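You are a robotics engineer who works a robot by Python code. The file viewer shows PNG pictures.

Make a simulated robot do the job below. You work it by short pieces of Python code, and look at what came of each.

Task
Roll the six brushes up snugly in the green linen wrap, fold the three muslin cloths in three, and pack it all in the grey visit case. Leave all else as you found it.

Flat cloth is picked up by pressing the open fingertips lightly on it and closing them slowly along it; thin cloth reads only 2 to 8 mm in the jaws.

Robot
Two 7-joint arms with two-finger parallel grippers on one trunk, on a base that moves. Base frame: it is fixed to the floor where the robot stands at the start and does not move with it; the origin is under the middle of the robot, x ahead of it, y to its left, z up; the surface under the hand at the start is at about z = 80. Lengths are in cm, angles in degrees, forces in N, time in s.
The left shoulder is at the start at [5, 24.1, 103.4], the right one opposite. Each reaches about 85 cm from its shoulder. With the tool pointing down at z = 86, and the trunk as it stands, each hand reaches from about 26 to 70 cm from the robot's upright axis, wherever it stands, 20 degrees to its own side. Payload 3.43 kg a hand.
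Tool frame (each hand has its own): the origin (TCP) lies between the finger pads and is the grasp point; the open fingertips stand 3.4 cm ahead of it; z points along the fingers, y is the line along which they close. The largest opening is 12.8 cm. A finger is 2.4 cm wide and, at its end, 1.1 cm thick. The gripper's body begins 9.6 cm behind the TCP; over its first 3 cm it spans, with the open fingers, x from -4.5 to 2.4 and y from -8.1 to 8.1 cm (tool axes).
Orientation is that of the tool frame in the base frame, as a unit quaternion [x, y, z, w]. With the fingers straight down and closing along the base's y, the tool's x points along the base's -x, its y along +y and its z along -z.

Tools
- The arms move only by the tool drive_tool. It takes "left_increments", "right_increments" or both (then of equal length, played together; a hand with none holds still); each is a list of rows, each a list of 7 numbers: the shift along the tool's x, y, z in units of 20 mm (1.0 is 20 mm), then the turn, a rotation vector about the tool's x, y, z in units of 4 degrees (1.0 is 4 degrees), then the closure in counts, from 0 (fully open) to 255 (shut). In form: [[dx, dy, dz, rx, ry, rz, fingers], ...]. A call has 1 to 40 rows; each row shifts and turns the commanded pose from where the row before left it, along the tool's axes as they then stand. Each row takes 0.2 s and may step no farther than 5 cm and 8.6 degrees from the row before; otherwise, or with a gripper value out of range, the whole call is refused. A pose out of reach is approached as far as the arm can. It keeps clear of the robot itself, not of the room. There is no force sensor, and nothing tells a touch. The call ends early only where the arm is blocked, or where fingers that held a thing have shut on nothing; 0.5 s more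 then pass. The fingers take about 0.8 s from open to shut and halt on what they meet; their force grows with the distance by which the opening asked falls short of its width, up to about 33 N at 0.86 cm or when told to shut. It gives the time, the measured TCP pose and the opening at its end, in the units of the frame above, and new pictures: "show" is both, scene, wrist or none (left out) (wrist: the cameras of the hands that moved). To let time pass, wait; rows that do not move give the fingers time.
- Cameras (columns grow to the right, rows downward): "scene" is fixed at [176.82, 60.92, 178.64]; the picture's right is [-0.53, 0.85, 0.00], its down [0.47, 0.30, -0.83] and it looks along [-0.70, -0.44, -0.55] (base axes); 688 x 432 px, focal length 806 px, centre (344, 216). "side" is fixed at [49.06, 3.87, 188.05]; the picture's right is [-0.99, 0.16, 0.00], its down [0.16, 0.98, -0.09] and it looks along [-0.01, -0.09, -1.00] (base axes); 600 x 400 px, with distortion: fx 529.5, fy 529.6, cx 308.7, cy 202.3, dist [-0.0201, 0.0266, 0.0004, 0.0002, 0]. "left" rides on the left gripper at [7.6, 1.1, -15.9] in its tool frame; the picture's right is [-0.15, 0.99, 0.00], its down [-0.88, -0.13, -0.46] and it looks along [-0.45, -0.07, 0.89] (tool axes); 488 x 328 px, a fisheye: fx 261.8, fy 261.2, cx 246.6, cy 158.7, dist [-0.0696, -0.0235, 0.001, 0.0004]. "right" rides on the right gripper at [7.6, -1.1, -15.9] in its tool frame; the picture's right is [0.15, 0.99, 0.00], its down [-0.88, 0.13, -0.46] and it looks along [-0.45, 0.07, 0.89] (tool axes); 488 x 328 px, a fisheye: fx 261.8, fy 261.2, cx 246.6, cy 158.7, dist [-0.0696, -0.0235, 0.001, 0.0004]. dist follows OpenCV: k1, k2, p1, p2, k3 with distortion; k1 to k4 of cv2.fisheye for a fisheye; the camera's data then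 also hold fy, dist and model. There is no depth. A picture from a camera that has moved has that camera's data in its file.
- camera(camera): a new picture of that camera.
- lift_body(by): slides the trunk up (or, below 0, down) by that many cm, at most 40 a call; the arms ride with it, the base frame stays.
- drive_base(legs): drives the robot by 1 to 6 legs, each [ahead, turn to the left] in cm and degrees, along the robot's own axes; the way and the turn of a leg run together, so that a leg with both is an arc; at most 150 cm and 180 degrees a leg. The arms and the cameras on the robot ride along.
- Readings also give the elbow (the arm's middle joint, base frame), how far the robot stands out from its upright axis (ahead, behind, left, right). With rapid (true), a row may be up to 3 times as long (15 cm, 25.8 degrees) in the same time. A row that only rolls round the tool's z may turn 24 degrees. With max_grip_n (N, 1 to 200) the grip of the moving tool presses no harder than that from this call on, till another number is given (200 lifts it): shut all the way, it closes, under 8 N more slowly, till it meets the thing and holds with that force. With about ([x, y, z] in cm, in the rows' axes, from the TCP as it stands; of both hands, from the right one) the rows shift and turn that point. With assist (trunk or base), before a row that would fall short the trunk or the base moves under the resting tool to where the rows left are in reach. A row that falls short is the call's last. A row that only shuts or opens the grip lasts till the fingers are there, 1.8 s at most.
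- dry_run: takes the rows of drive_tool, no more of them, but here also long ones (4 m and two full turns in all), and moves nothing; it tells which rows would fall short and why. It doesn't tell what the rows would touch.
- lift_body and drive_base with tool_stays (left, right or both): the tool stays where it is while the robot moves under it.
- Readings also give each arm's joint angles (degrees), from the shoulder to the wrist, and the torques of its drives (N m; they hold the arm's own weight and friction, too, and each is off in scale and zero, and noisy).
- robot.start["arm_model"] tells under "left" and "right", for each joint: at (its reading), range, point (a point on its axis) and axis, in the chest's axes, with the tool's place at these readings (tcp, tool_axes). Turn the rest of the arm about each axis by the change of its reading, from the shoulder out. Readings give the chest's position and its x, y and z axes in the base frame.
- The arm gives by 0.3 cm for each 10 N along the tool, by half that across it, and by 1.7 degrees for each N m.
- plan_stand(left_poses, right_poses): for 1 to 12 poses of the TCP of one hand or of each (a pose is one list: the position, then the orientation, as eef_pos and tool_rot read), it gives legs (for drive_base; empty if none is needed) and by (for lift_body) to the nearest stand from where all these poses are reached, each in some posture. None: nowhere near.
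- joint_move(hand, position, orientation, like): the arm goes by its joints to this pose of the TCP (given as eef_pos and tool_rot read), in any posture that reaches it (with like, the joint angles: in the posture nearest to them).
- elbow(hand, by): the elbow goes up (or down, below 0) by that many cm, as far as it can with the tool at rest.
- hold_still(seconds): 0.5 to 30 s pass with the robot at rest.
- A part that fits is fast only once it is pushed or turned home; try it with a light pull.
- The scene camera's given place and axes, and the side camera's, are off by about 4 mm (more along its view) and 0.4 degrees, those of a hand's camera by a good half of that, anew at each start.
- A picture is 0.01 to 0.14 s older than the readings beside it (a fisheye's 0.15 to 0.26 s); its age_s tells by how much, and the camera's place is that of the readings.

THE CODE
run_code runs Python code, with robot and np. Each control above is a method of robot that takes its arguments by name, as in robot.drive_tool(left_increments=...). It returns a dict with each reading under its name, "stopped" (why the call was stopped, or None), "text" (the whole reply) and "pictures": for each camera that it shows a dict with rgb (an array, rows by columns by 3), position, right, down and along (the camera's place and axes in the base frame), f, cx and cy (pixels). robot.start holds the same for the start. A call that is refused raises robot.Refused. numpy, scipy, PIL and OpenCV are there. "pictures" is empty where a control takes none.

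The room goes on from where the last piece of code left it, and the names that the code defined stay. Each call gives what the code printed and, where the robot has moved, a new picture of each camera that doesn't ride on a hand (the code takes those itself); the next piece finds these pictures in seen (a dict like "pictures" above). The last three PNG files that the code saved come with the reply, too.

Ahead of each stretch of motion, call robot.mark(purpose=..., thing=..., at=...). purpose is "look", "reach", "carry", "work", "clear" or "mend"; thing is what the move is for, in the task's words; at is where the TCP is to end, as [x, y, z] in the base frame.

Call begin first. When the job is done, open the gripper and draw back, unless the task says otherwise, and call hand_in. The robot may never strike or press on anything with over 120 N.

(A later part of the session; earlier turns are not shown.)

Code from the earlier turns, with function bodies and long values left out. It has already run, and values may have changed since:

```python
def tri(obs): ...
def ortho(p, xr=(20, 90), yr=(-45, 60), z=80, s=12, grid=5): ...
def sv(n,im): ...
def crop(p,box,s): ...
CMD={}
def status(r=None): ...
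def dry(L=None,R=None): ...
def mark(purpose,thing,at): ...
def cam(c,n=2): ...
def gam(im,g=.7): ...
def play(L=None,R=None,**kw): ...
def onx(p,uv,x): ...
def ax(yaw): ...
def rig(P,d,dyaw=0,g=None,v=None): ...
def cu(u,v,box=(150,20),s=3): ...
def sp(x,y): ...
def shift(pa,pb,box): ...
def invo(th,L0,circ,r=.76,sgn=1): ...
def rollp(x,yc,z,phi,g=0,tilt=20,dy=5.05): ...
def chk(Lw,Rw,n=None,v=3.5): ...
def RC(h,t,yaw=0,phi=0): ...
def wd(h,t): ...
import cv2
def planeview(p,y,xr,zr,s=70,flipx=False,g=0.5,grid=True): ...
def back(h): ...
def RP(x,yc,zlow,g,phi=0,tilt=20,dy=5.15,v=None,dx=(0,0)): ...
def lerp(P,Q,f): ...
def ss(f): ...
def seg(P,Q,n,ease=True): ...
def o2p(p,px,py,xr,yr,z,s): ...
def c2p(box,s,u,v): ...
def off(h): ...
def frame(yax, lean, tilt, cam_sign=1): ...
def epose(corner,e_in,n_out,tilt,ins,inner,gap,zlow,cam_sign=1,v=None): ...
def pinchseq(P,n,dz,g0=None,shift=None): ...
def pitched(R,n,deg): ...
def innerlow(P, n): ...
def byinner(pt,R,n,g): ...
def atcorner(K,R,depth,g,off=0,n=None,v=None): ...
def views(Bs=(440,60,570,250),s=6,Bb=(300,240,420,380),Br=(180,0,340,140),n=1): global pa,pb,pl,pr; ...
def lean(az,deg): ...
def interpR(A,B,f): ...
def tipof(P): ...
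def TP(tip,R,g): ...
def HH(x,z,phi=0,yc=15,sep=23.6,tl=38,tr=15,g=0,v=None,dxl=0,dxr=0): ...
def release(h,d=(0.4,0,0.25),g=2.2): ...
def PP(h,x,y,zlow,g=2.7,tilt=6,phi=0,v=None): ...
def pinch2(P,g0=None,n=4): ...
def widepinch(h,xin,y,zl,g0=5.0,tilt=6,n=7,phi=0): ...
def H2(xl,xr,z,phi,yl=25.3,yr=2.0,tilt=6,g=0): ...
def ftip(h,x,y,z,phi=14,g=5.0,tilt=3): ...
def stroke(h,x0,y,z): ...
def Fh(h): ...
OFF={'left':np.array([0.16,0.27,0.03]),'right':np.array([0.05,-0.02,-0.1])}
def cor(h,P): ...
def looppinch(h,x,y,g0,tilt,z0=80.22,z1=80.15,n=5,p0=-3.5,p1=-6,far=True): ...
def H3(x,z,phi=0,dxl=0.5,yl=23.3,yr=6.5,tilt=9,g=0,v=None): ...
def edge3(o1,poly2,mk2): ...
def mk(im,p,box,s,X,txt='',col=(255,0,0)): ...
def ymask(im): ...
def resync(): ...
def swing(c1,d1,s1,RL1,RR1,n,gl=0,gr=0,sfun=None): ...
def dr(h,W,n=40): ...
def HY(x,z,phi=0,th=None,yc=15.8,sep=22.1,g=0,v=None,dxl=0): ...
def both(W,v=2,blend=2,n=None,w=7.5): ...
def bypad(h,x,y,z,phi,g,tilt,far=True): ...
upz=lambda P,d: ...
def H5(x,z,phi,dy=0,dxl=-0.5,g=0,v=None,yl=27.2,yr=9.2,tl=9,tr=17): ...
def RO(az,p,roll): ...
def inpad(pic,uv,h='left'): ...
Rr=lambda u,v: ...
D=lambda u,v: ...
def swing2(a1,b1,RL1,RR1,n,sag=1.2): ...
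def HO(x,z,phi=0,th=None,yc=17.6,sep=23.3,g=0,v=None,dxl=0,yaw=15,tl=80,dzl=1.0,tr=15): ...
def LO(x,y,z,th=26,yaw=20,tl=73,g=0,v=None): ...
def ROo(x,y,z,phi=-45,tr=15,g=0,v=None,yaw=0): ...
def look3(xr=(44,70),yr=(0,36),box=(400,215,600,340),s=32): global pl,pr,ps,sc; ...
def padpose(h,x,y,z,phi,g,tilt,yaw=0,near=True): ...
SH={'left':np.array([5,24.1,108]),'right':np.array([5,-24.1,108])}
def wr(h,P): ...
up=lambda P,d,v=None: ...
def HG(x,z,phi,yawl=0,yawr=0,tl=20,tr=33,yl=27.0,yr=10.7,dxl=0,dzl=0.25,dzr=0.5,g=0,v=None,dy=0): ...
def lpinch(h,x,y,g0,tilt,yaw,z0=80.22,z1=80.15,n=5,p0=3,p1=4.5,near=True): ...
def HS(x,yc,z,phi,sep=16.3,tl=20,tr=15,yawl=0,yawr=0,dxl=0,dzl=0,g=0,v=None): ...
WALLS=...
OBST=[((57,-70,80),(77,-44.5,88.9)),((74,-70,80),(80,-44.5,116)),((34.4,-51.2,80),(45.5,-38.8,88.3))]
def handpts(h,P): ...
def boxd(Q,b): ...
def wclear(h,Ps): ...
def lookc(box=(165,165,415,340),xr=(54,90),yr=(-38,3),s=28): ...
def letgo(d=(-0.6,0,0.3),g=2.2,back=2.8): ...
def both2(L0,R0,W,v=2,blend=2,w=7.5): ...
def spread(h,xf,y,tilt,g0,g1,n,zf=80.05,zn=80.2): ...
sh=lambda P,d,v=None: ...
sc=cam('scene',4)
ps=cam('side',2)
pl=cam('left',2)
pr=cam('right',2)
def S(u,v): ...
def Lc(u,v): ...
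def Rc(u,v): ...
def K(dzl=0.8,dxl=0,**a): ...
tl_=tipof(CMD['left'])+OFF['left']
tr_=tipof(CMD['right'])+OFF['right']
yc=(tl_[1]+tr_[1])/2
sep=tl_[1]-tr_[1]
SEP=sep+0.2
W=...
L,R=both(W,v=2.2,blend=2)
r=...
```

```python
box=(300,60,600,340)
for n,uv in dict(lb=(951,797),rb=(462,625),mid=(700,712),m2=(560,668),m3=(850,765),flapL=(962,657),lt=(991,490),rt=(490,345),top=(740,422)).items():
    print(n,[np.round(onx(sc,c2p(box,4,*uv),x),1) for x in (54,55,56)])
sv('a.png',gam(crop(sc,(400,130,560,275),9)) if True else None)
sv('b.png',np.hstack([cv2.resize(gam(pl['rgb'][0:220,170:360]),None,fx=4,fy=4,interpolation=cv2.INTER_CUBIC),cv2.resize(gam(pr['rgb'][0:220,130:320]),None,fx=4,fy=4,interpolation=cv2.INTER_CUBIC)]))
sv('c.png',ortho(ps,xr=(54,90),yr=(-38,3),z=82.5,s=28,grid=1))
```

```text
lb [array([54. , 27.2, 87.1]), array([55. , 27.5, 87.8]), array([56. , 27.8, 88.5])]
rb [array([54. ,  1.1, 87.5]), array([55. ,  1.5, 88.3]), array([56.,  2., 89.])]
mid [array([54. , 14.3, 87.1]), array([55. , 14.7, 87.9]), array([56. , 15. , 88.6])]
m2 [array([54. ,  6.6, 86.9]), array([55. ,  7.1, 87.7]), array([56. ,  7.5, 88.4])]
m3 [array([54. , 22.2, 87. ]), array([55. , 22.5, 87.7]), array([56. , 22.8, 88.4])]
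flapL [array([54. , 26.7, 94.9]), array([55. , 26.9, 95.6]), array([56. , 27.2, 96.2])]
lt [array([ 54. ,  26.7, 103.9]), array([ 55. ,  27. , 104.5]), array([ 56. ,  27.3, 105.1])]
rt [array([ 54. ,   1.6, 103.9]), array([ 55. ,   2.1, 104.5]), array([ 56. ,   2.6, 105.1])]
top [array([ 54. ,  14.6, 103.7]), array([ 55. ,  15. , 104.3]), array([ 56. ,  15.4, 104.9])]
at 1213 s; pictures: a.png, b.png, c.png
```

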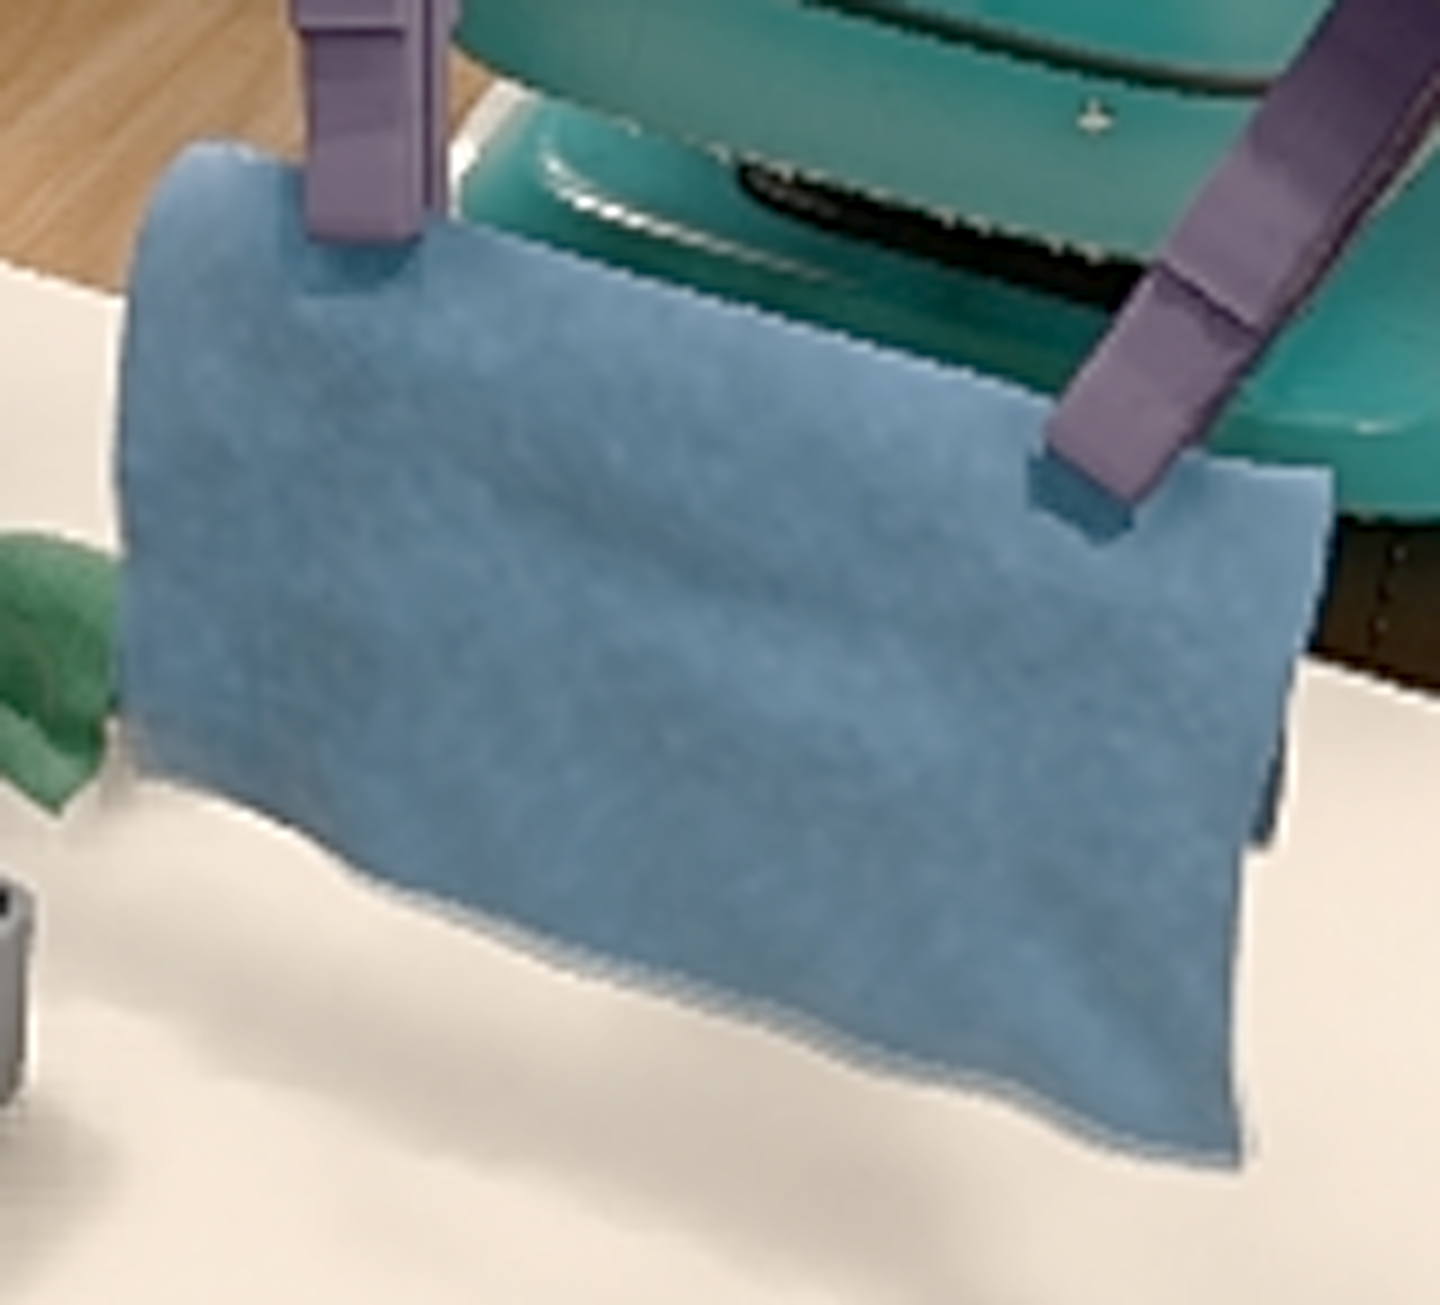

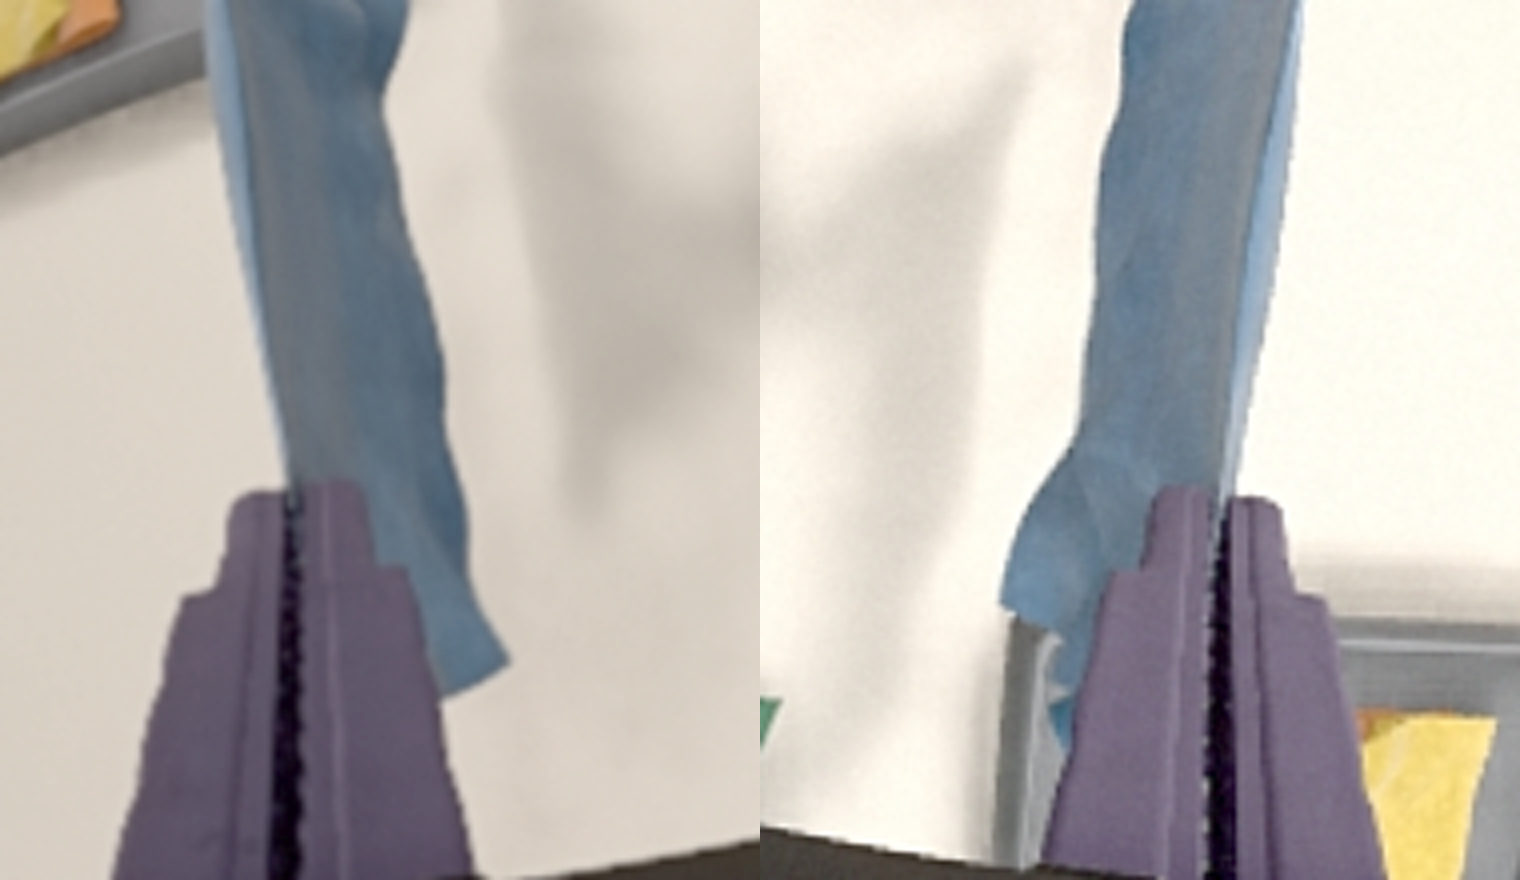

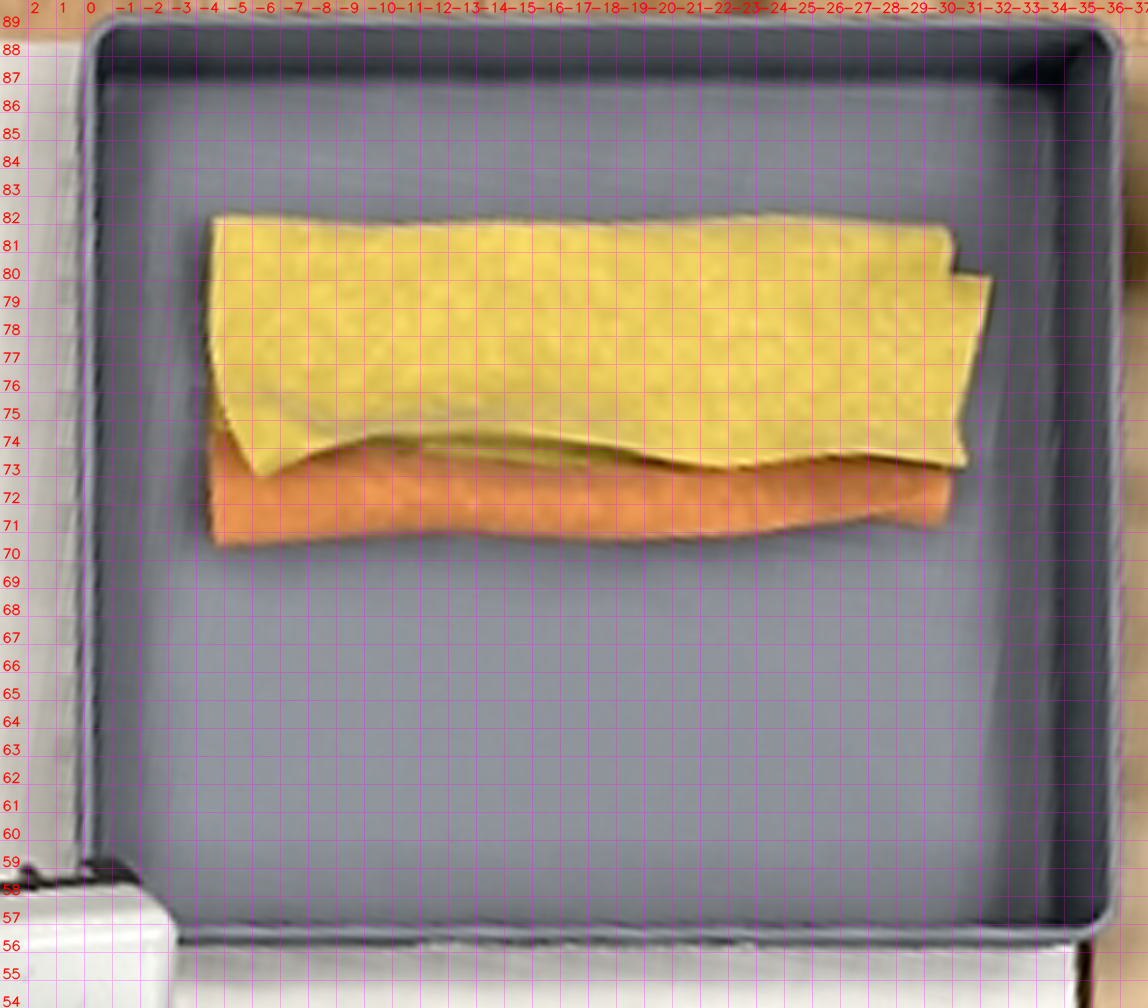

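```python
sc=cam('scene',6); ps=cam('side',6)
sv('a.png',crop(sc,(195,220,365,320),8))
sv('b.png',crop(ps,(110,85,215,245),7))
```

```text
at 1214 s; pictures: a.png, b.png
```

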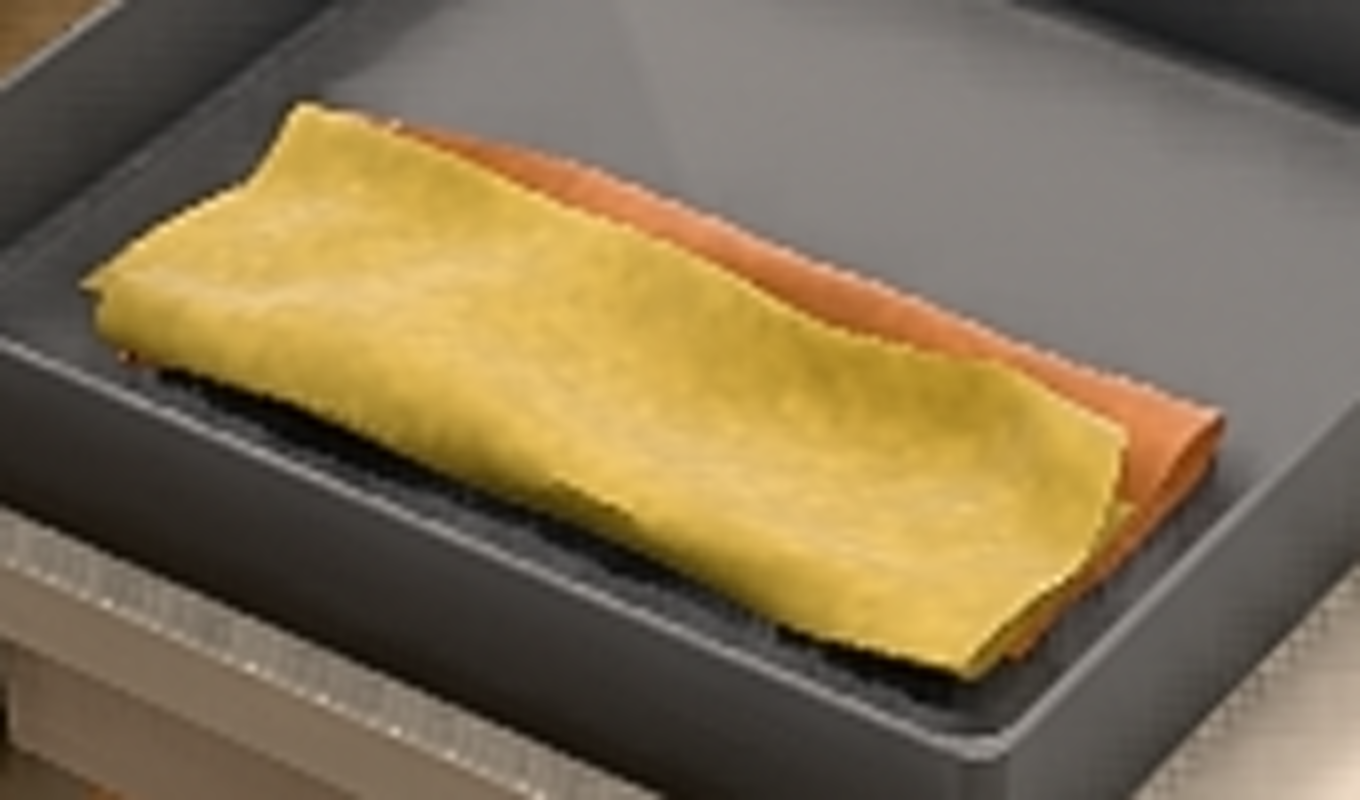

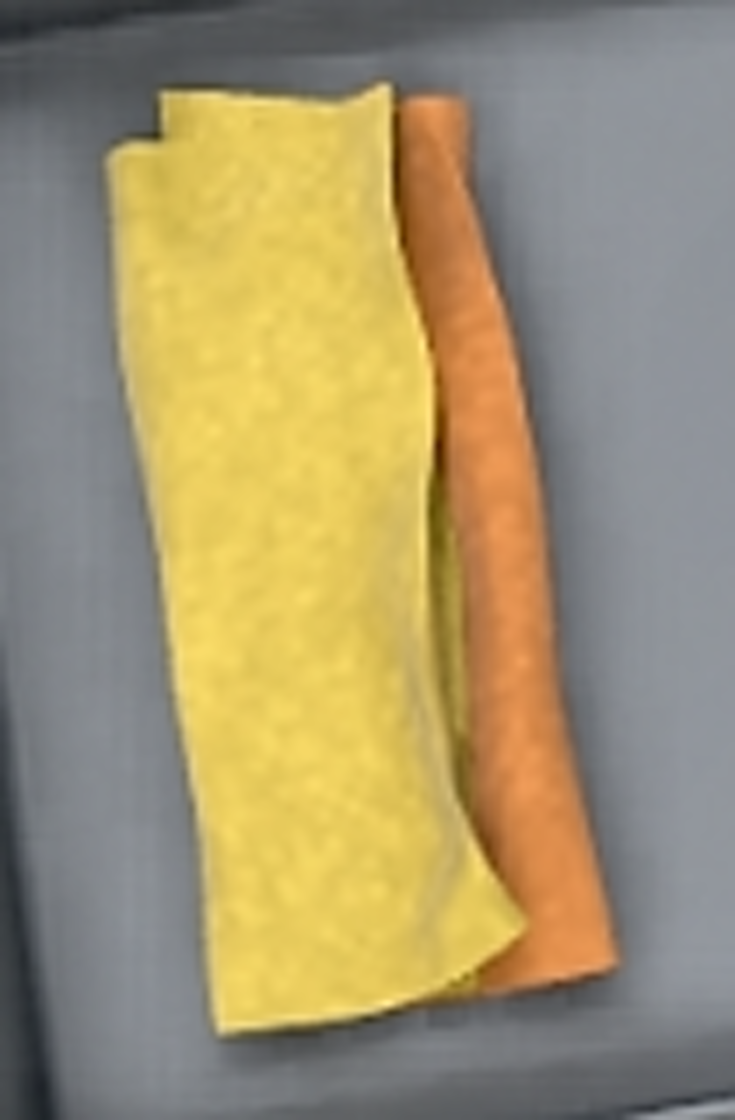

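```python
B1=(195,220,365,320);B2=(110,85,215,245)
for n,a,b in [('yel near L',(1128,435),(527,928)),('yel near R',(303,102),(390,86)),('yel far L',(968,672),(218,1035)),('yel bot R',(82,287),(162,92)),('or near L',(1224,418),(617,965)),('yel far R',(98,305),(110,155))]:
    print(n,tri([(sc,c2p(B1,8,*a)),(ps,c2p(B2,7,*b))]))
for uv in [(450,148),(600,218),(700,255),(830,327),(920,350),(1000,362)]:
    print(uv,[np.round(onx(sc,c2p(B1,8,*uv),x),1) for x in (73,73.5,74)])
for uv in [(300,400),(500,490),(700,600),(850,650)]:
    print('far',uv,[np.round(onx(sc,c2p(B1,8,*uv),x),1) for x in (82.3,)])
```

```text
yel near L (array([73.01, -6.14, 82.13]), [0.08, 0.08])
yel near R (array([ 73.28, -31.3 ,  82.8 ]), [0.01, 0.01])
yel far L (array([82.35, -4.59, 81.96]), [0.07, 0.07])
yel bot R (array([ 80.51, -32.92,  80.73]), [0.05, 0.05])
or near L (array([70.71, -4.75, 81.71]), [0.01, 0.01])
yel far R (array([ 81.99, -30.96,  81.85]), [0.0, 0.0])
(450, 148) [array([ 73. , -26.7,  82.9]), array([ 73.5, -26.3,  83.4]), array([ 74. , -25.9,  83.8])]
(600, 218) [array([ 73. , -22. ,  82.5]), array([ 73.5, -21.6,  83. ]), array([ 74. , -21.2,  83.4])]
(700, 255) [array([ 73. , -18.8,  82.6]), array([ 73.5, -18.5,  83. ]), array([ 74. , -18.1,  83.5])]
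(830, 327) [array([ 73. , -14.9,  81.9]), array([ 73.5, -14.5,  82.4]), array([ 74. , -14.2,  82.8])]
(920, 350) [array([ 73. , -12.2,  82.3]), array([ 73.5, -11.8,  82.7]), array([ 74. , -11.5,  83.2])]
(1000, 362) [array([73. , -9.8, 82.9]), array([73.5, -9.4, 83.3]), array([74. , -9.1, 83.8])]
far (300, 400) [array([ 82.3, -24.3,  81.8])]
far (500, 490) [array([ 82.3, -18.1,  81.6])]
far (700, 600) [array([ 82.3, -12.2,  80.7])]
far (850, 650) [array([82.3, -7.9, 81.1])]
at 1214 s; pictures: none, as the robot has not moved
```

```python
YC=-18.0
kw=dict(sep=SEP,tl=21,tr=14.5)
W=[HS(58,8,103.6,-25,**kw),HS(62.5,-5,103.6,-29,**kw),HS(66.3,YC+.6,102.6,-33,**kw),HS(67.6,YC,97.6,-35,**kw)]
L,R=both(W,v=2.2,blend=2.5)
r=dry(L,R)
print(wclear('left',L),wclear('right',R),max(wr('left',P) for P in L))
if 'every row' in r['text']:
    mark('carry','blue muslin cloth',L[-1][0])
    r=play(L,R)
    lookc(box=(165,120,415,340))
```

```text
21 rows; every row is in reach
(np.float64(13.96), 20, np.float64(96.52)) (np.float64(14.0), 20, np.float64(96.63)) 55.1
L pos [ 65.47  -8.83 100.15] err [-0.15  0.01 -0.02] rot err 0.6 gap 0.21 q [112.0, 1.5, -108.4, 60.2, -78.7, 49.6, -36.3] elb [34.0, 23.0, 119.1]
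R pos [ 65.25 -27.03 100.35] err [-0.41  0.01 -0.05] rot err 0.1 gap 0.21 q [119.6, 47.2, -116.1, 80.4, -73.4, 52.5, -64.8] elb [24.9, -45.6, 118.4]
t 1218.3 stopped None chest [0.0, -0.0, 108.07]
wall 23 s, rows 21
at 1219 s; pictures: scene, side, a.png, b.png, c.png
```

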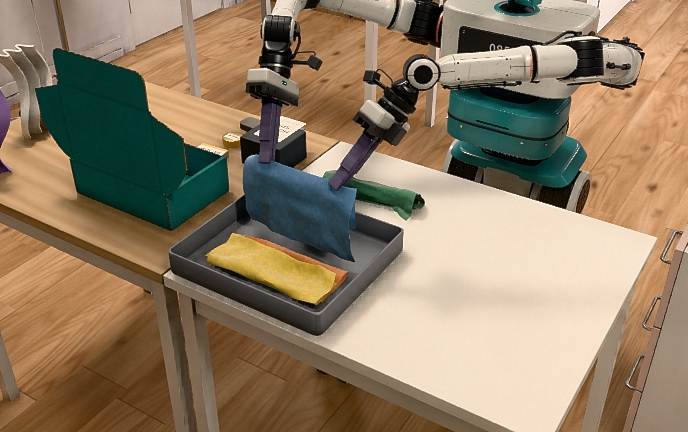

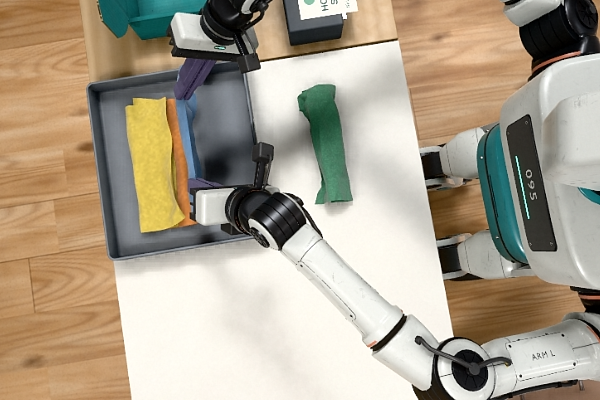

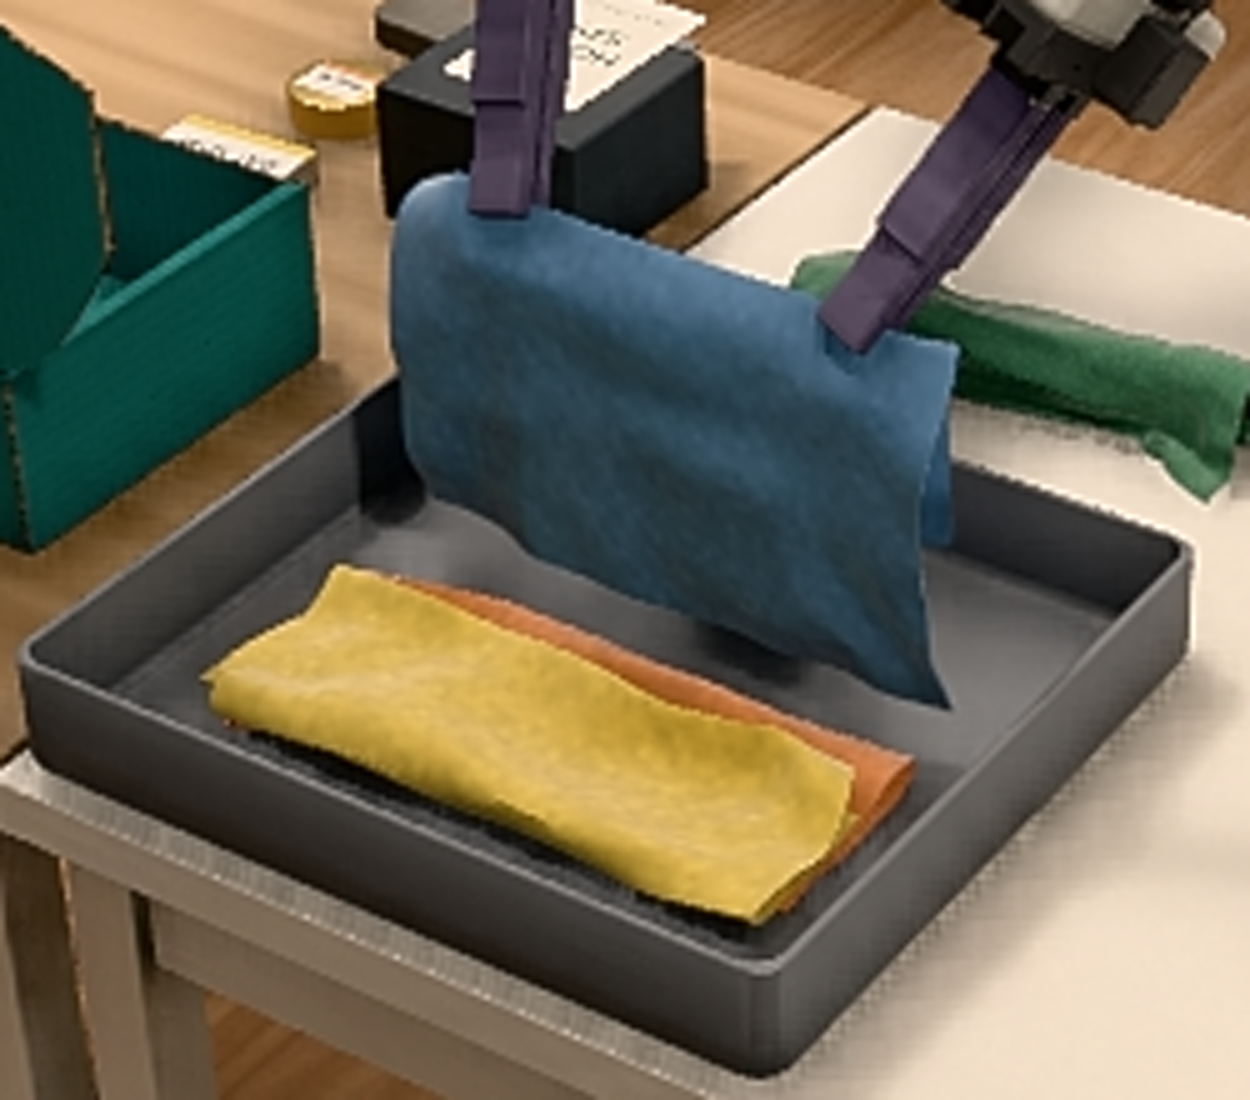

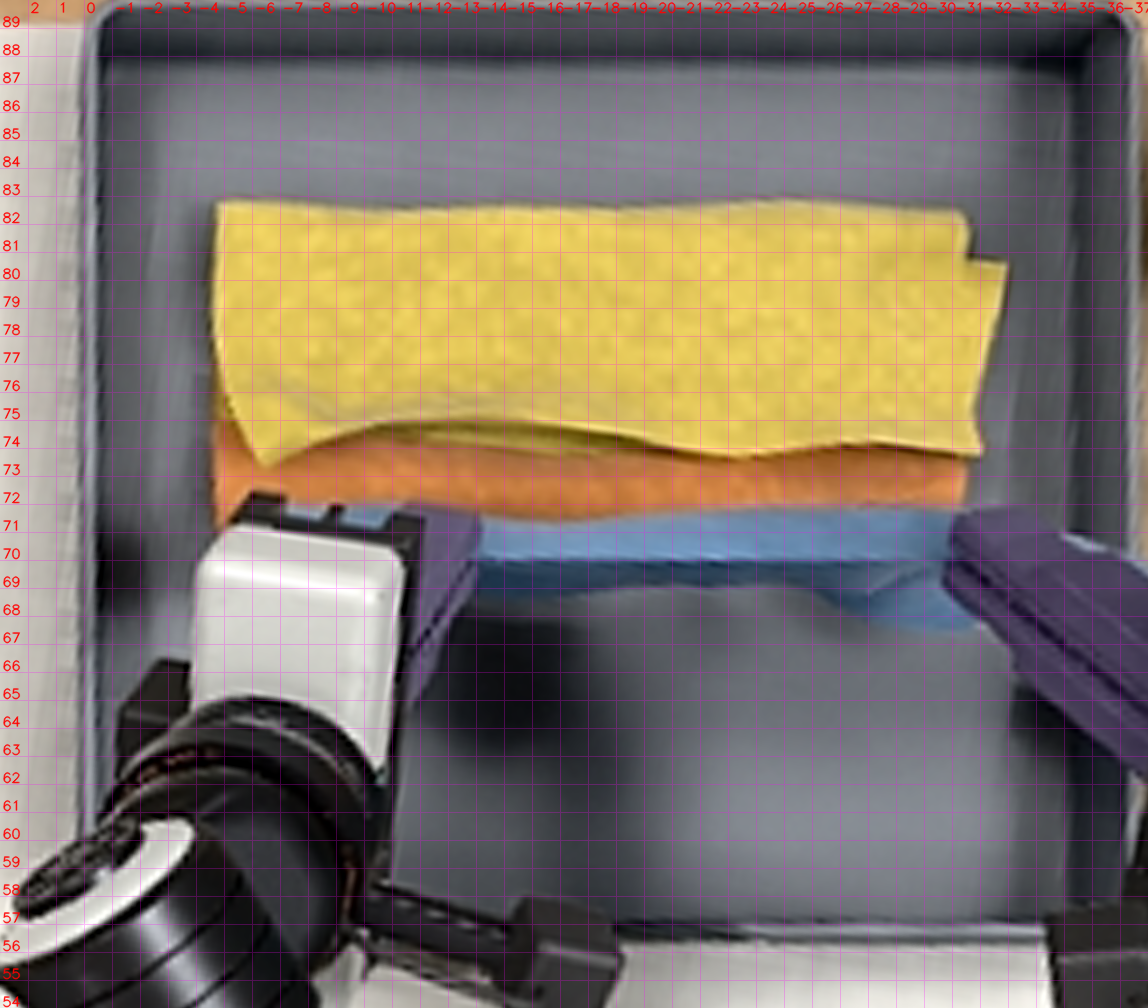

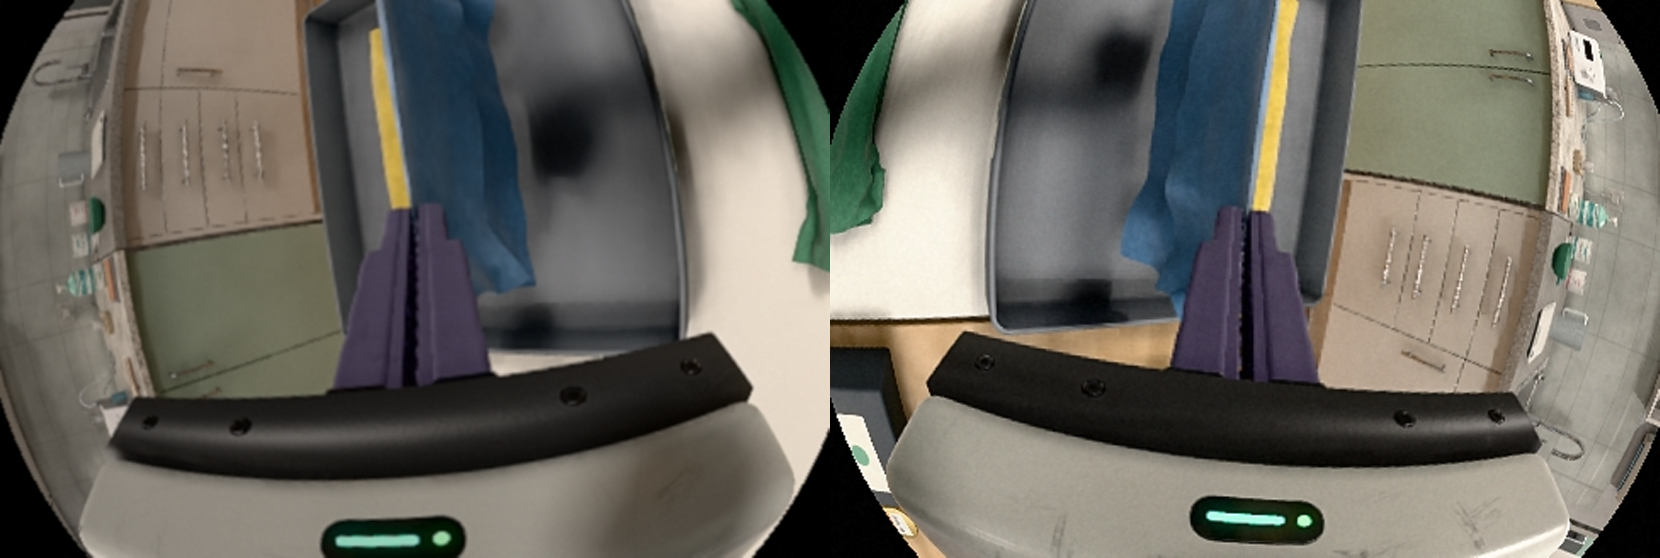

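```python
box=(165,120,415,340)
sv('a.png',gam(crop(sc,(230,140,375,280),9)))
sv('b.png',np.hstack([cv2.resize(gam(pl['rgb'][0:220,190:350]),None,fx=4.5,fy=4.5,interpolation=cv2.INTER_CUBIC),cv2.resize(gam(pr['rgb'][0:220,140:300]),None,fx=4.5,fy=4.5,interpolation=cv2.INTER_CUBIC)]))
sv('c.png',gam(crop(ps,(160,85,230,215),8)))
for n,a in [('hem',(950,708)),('flap',(952,545))]:
    for b in [(535,287),(505,292),(480,294)]:
        print(n,b,tri([(sc,c2p(box,5,*a)),(pl,(b[0]/1.7,b[1]/1.7))]))
for uv in [(950,708),(850,675),(700,620),(540,555),(430,497),(952,545)]:
    print(uv,[np.round(onx(sc,c2p(box,5,*uv),x),1) for x in (66,67,68,69)])
```

```text
hem (535, 287) (array([68.44, -4.34, 83.02]), [0.15, 0.15])
hem (505, 292) (array([70.15, -3.88, 84.35]), [0.34, 0.34])
hem (480, 294) (array([71.51, -3.6 , 85.41]), [0.8, 0.8])
flap (535, 287) (array([65.93, -5.61, 88.87]), [0.36, 0.36])
flap (505, 292) (array([67.34, -5.23, 89.87]), [0.04, 0.04])
flap (480, 294) (array([68.47, -4.99, 90.68]), [0.43, 0.43])
(950, 708) [array([66. , -6. , 80.8]), array([67. , -5.4, 81.7]), array([68. , -4.8, 82.6]), array([69. , -4.2, 83.4])]
(850, 675) [array([ 66. , -10.8,  80.6]), array([ 67. , -10.1,  81.5]), array([68. , -9.5, 82.3]), array([69. , -8.8, 83.2])]
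(700, 620) [array([ 66. , -18.2,  80.5]), array([ 67. , -17.5,  81.4]), array([ 68. , -16.8,  82.3]), array([ 69. , -16.1,  83.1])]
(540, 555) [array([ 66. , -26.4,  80.8]), array([ 67. , -25.6,  81.6]), array([ 68. , -24.9,  82.5]), array([ 69. , -24.1,  83.4])]
(430, 497) [array([ 66. , -32.2,  81.6]), array([ 67. , -31.4,  82.5]), array([ 68. , -30.6,  83.4]), array([ 69. , -29.7,  84.3])]
(952, 545) [array([66. , -6. , 88.8]), array([67. , -5.4, 89.6]), array([68. , -4.8, 90.4]), array([69. , -4.2, 91.2])]
at 1219 s; pictures: a.png, b.png, c.png
```

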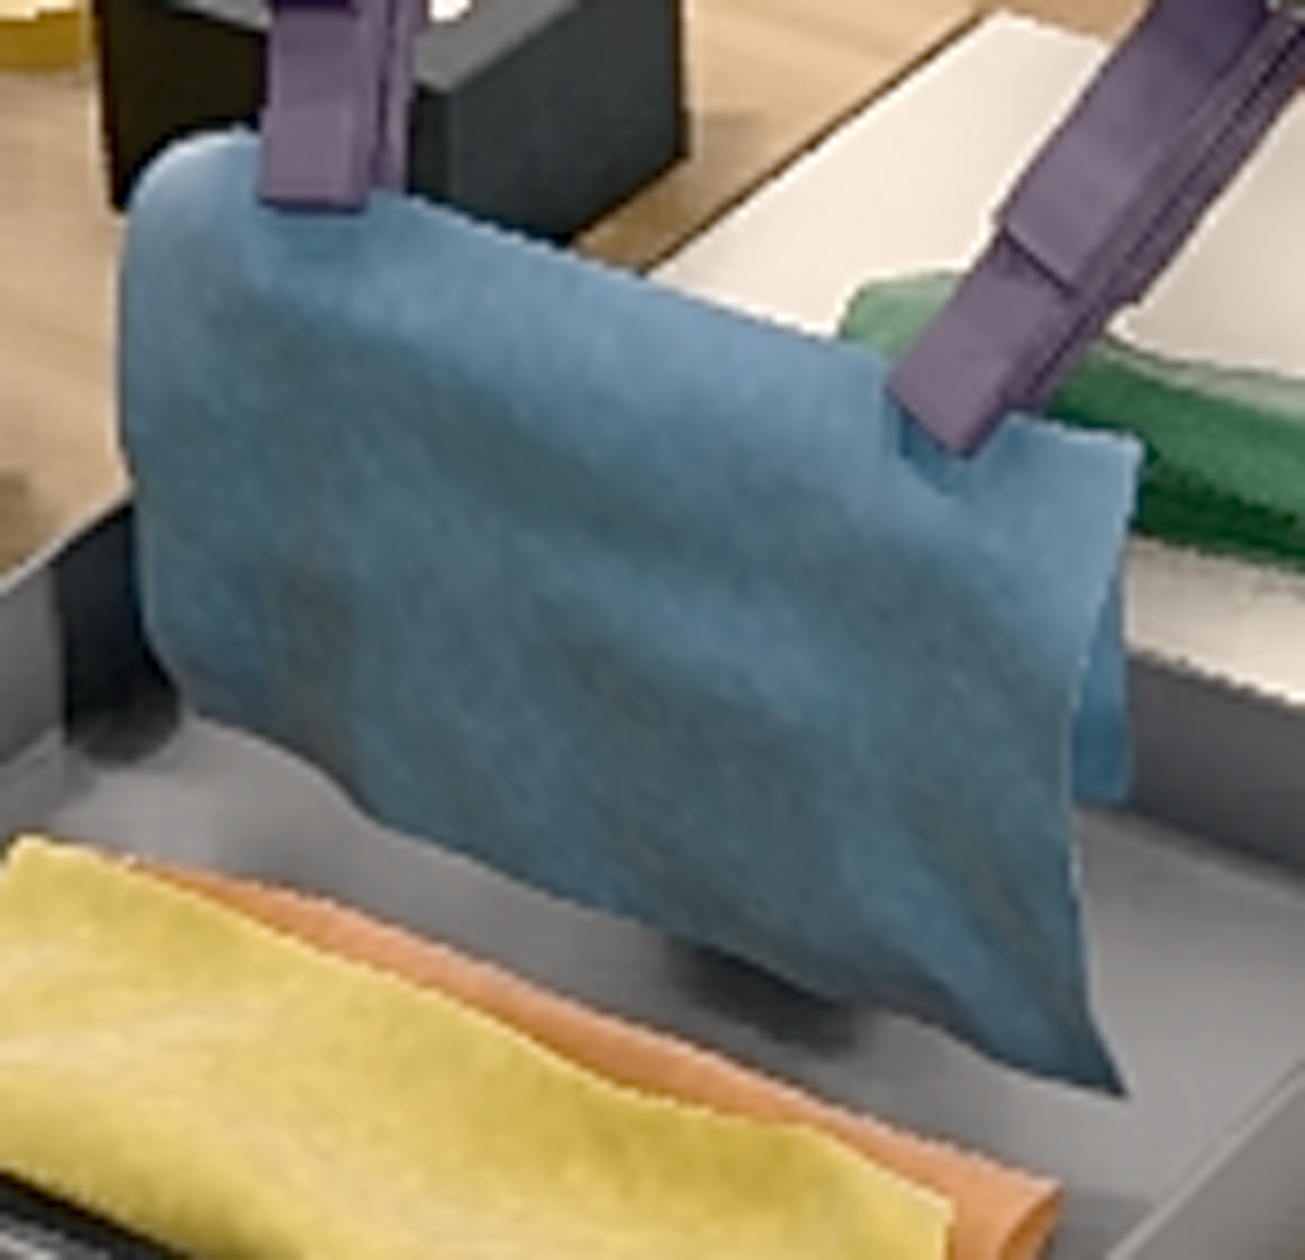

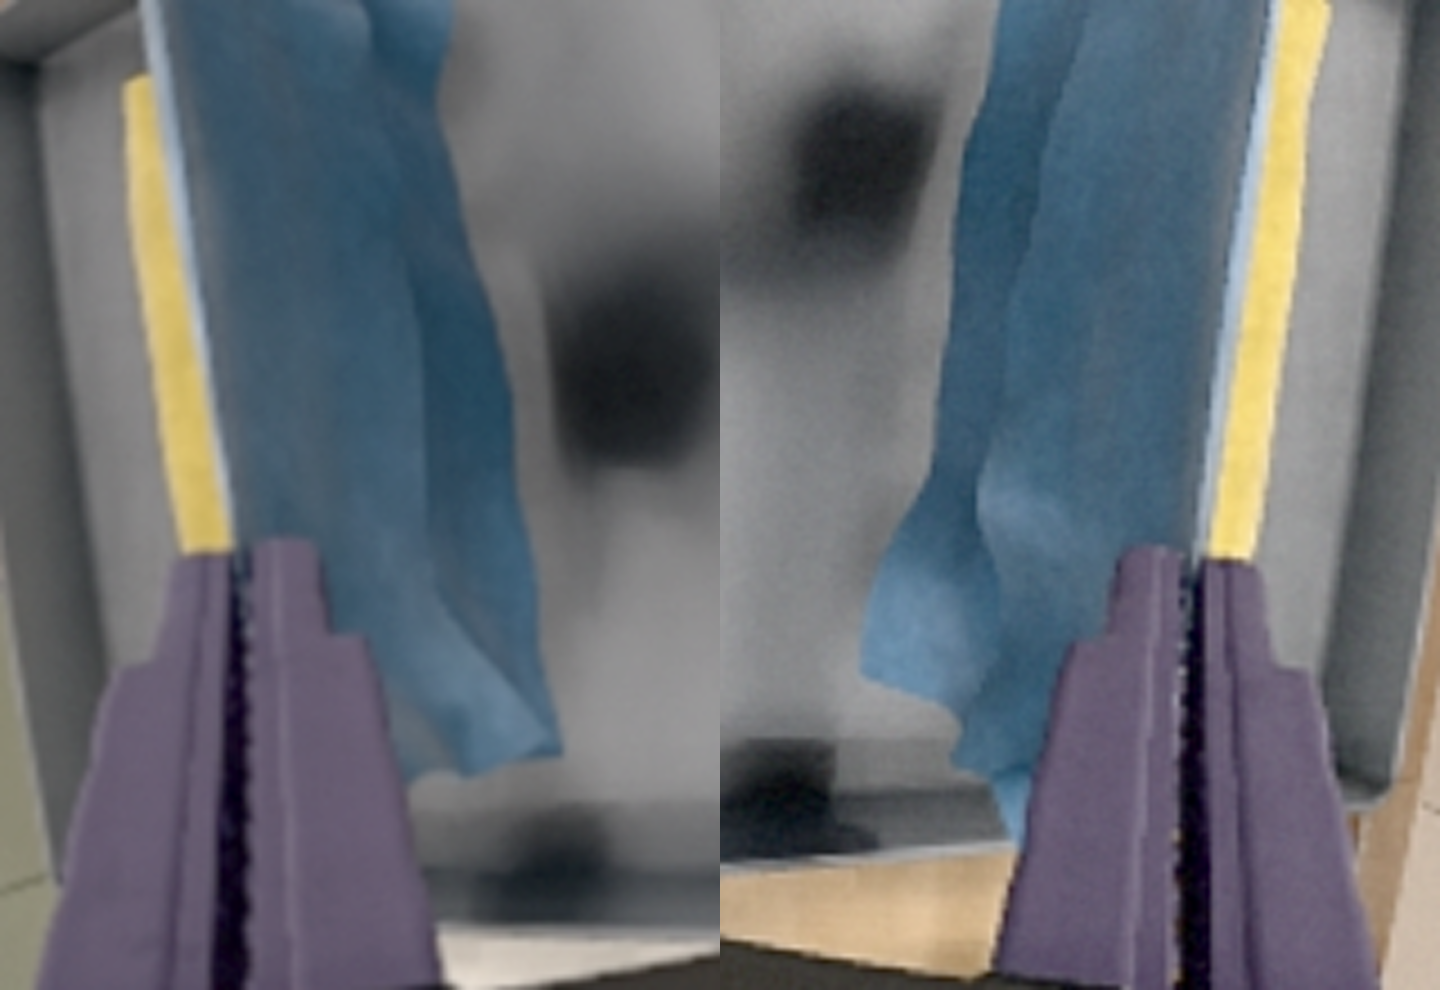

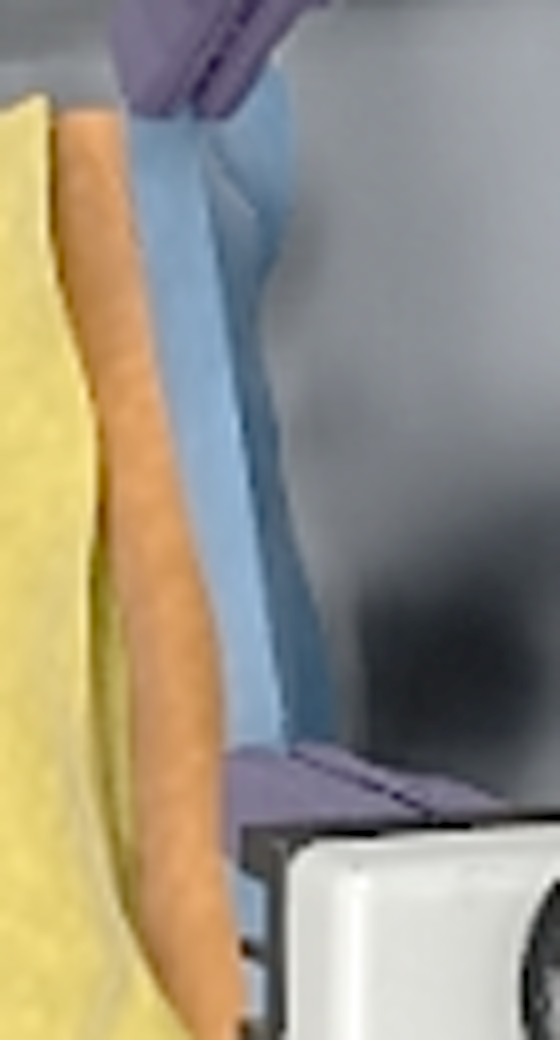

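```python
W=[HS(68.6,YC,96.0,-36,**kw),HS(72,YC,95.9,-39,**kw),HS(75,YC,95.5,-42,**kw),HS(76.2,YC,94.2,-44,**kw)]
L,R=both(W,v=1.1,blend=1.5)
r=dry(L,R)
print(wclear('left',L),wclear('right',R),max(wr('left',P) for P in L))
if 'every row' in r['text']:
    mark('carry','blue muslin cloth',L[-1][0])
    r=play(L,R)
    lookc(box=(165,150,415,340))
```

```text
11 rows; every row is in reach
(np.float64(11.31), 10, np.float64(93.01)) (np.float64(11.27), 10, np.float64(93.11)) 59.0
L pos [73.69 -8.83 96.42] err [-0.15  0.01 -0.03] rot err 0.2 gap 0.21 q [101.2, -6.6, -109.1, 38.7, -82.6, 40.4, -48.5] elb [35.11, 18.7, 113.4]
R pos [ 73.51 -27.02  96.66] err [-0.35  0.02 -0.01] rot err 0.3 gap 0.21 q [107.3, 39.7, -112.6, 65.1, -74.8, 39.5, -73.0] elb [29.1, -42.5, 114.8]
t 1221.5 stopped None chest [0.0, -0.0, 108.07]
wall 19 s, rows 11
at 1222 s; pictures: scene, side, a.png, b.png, c.png
```

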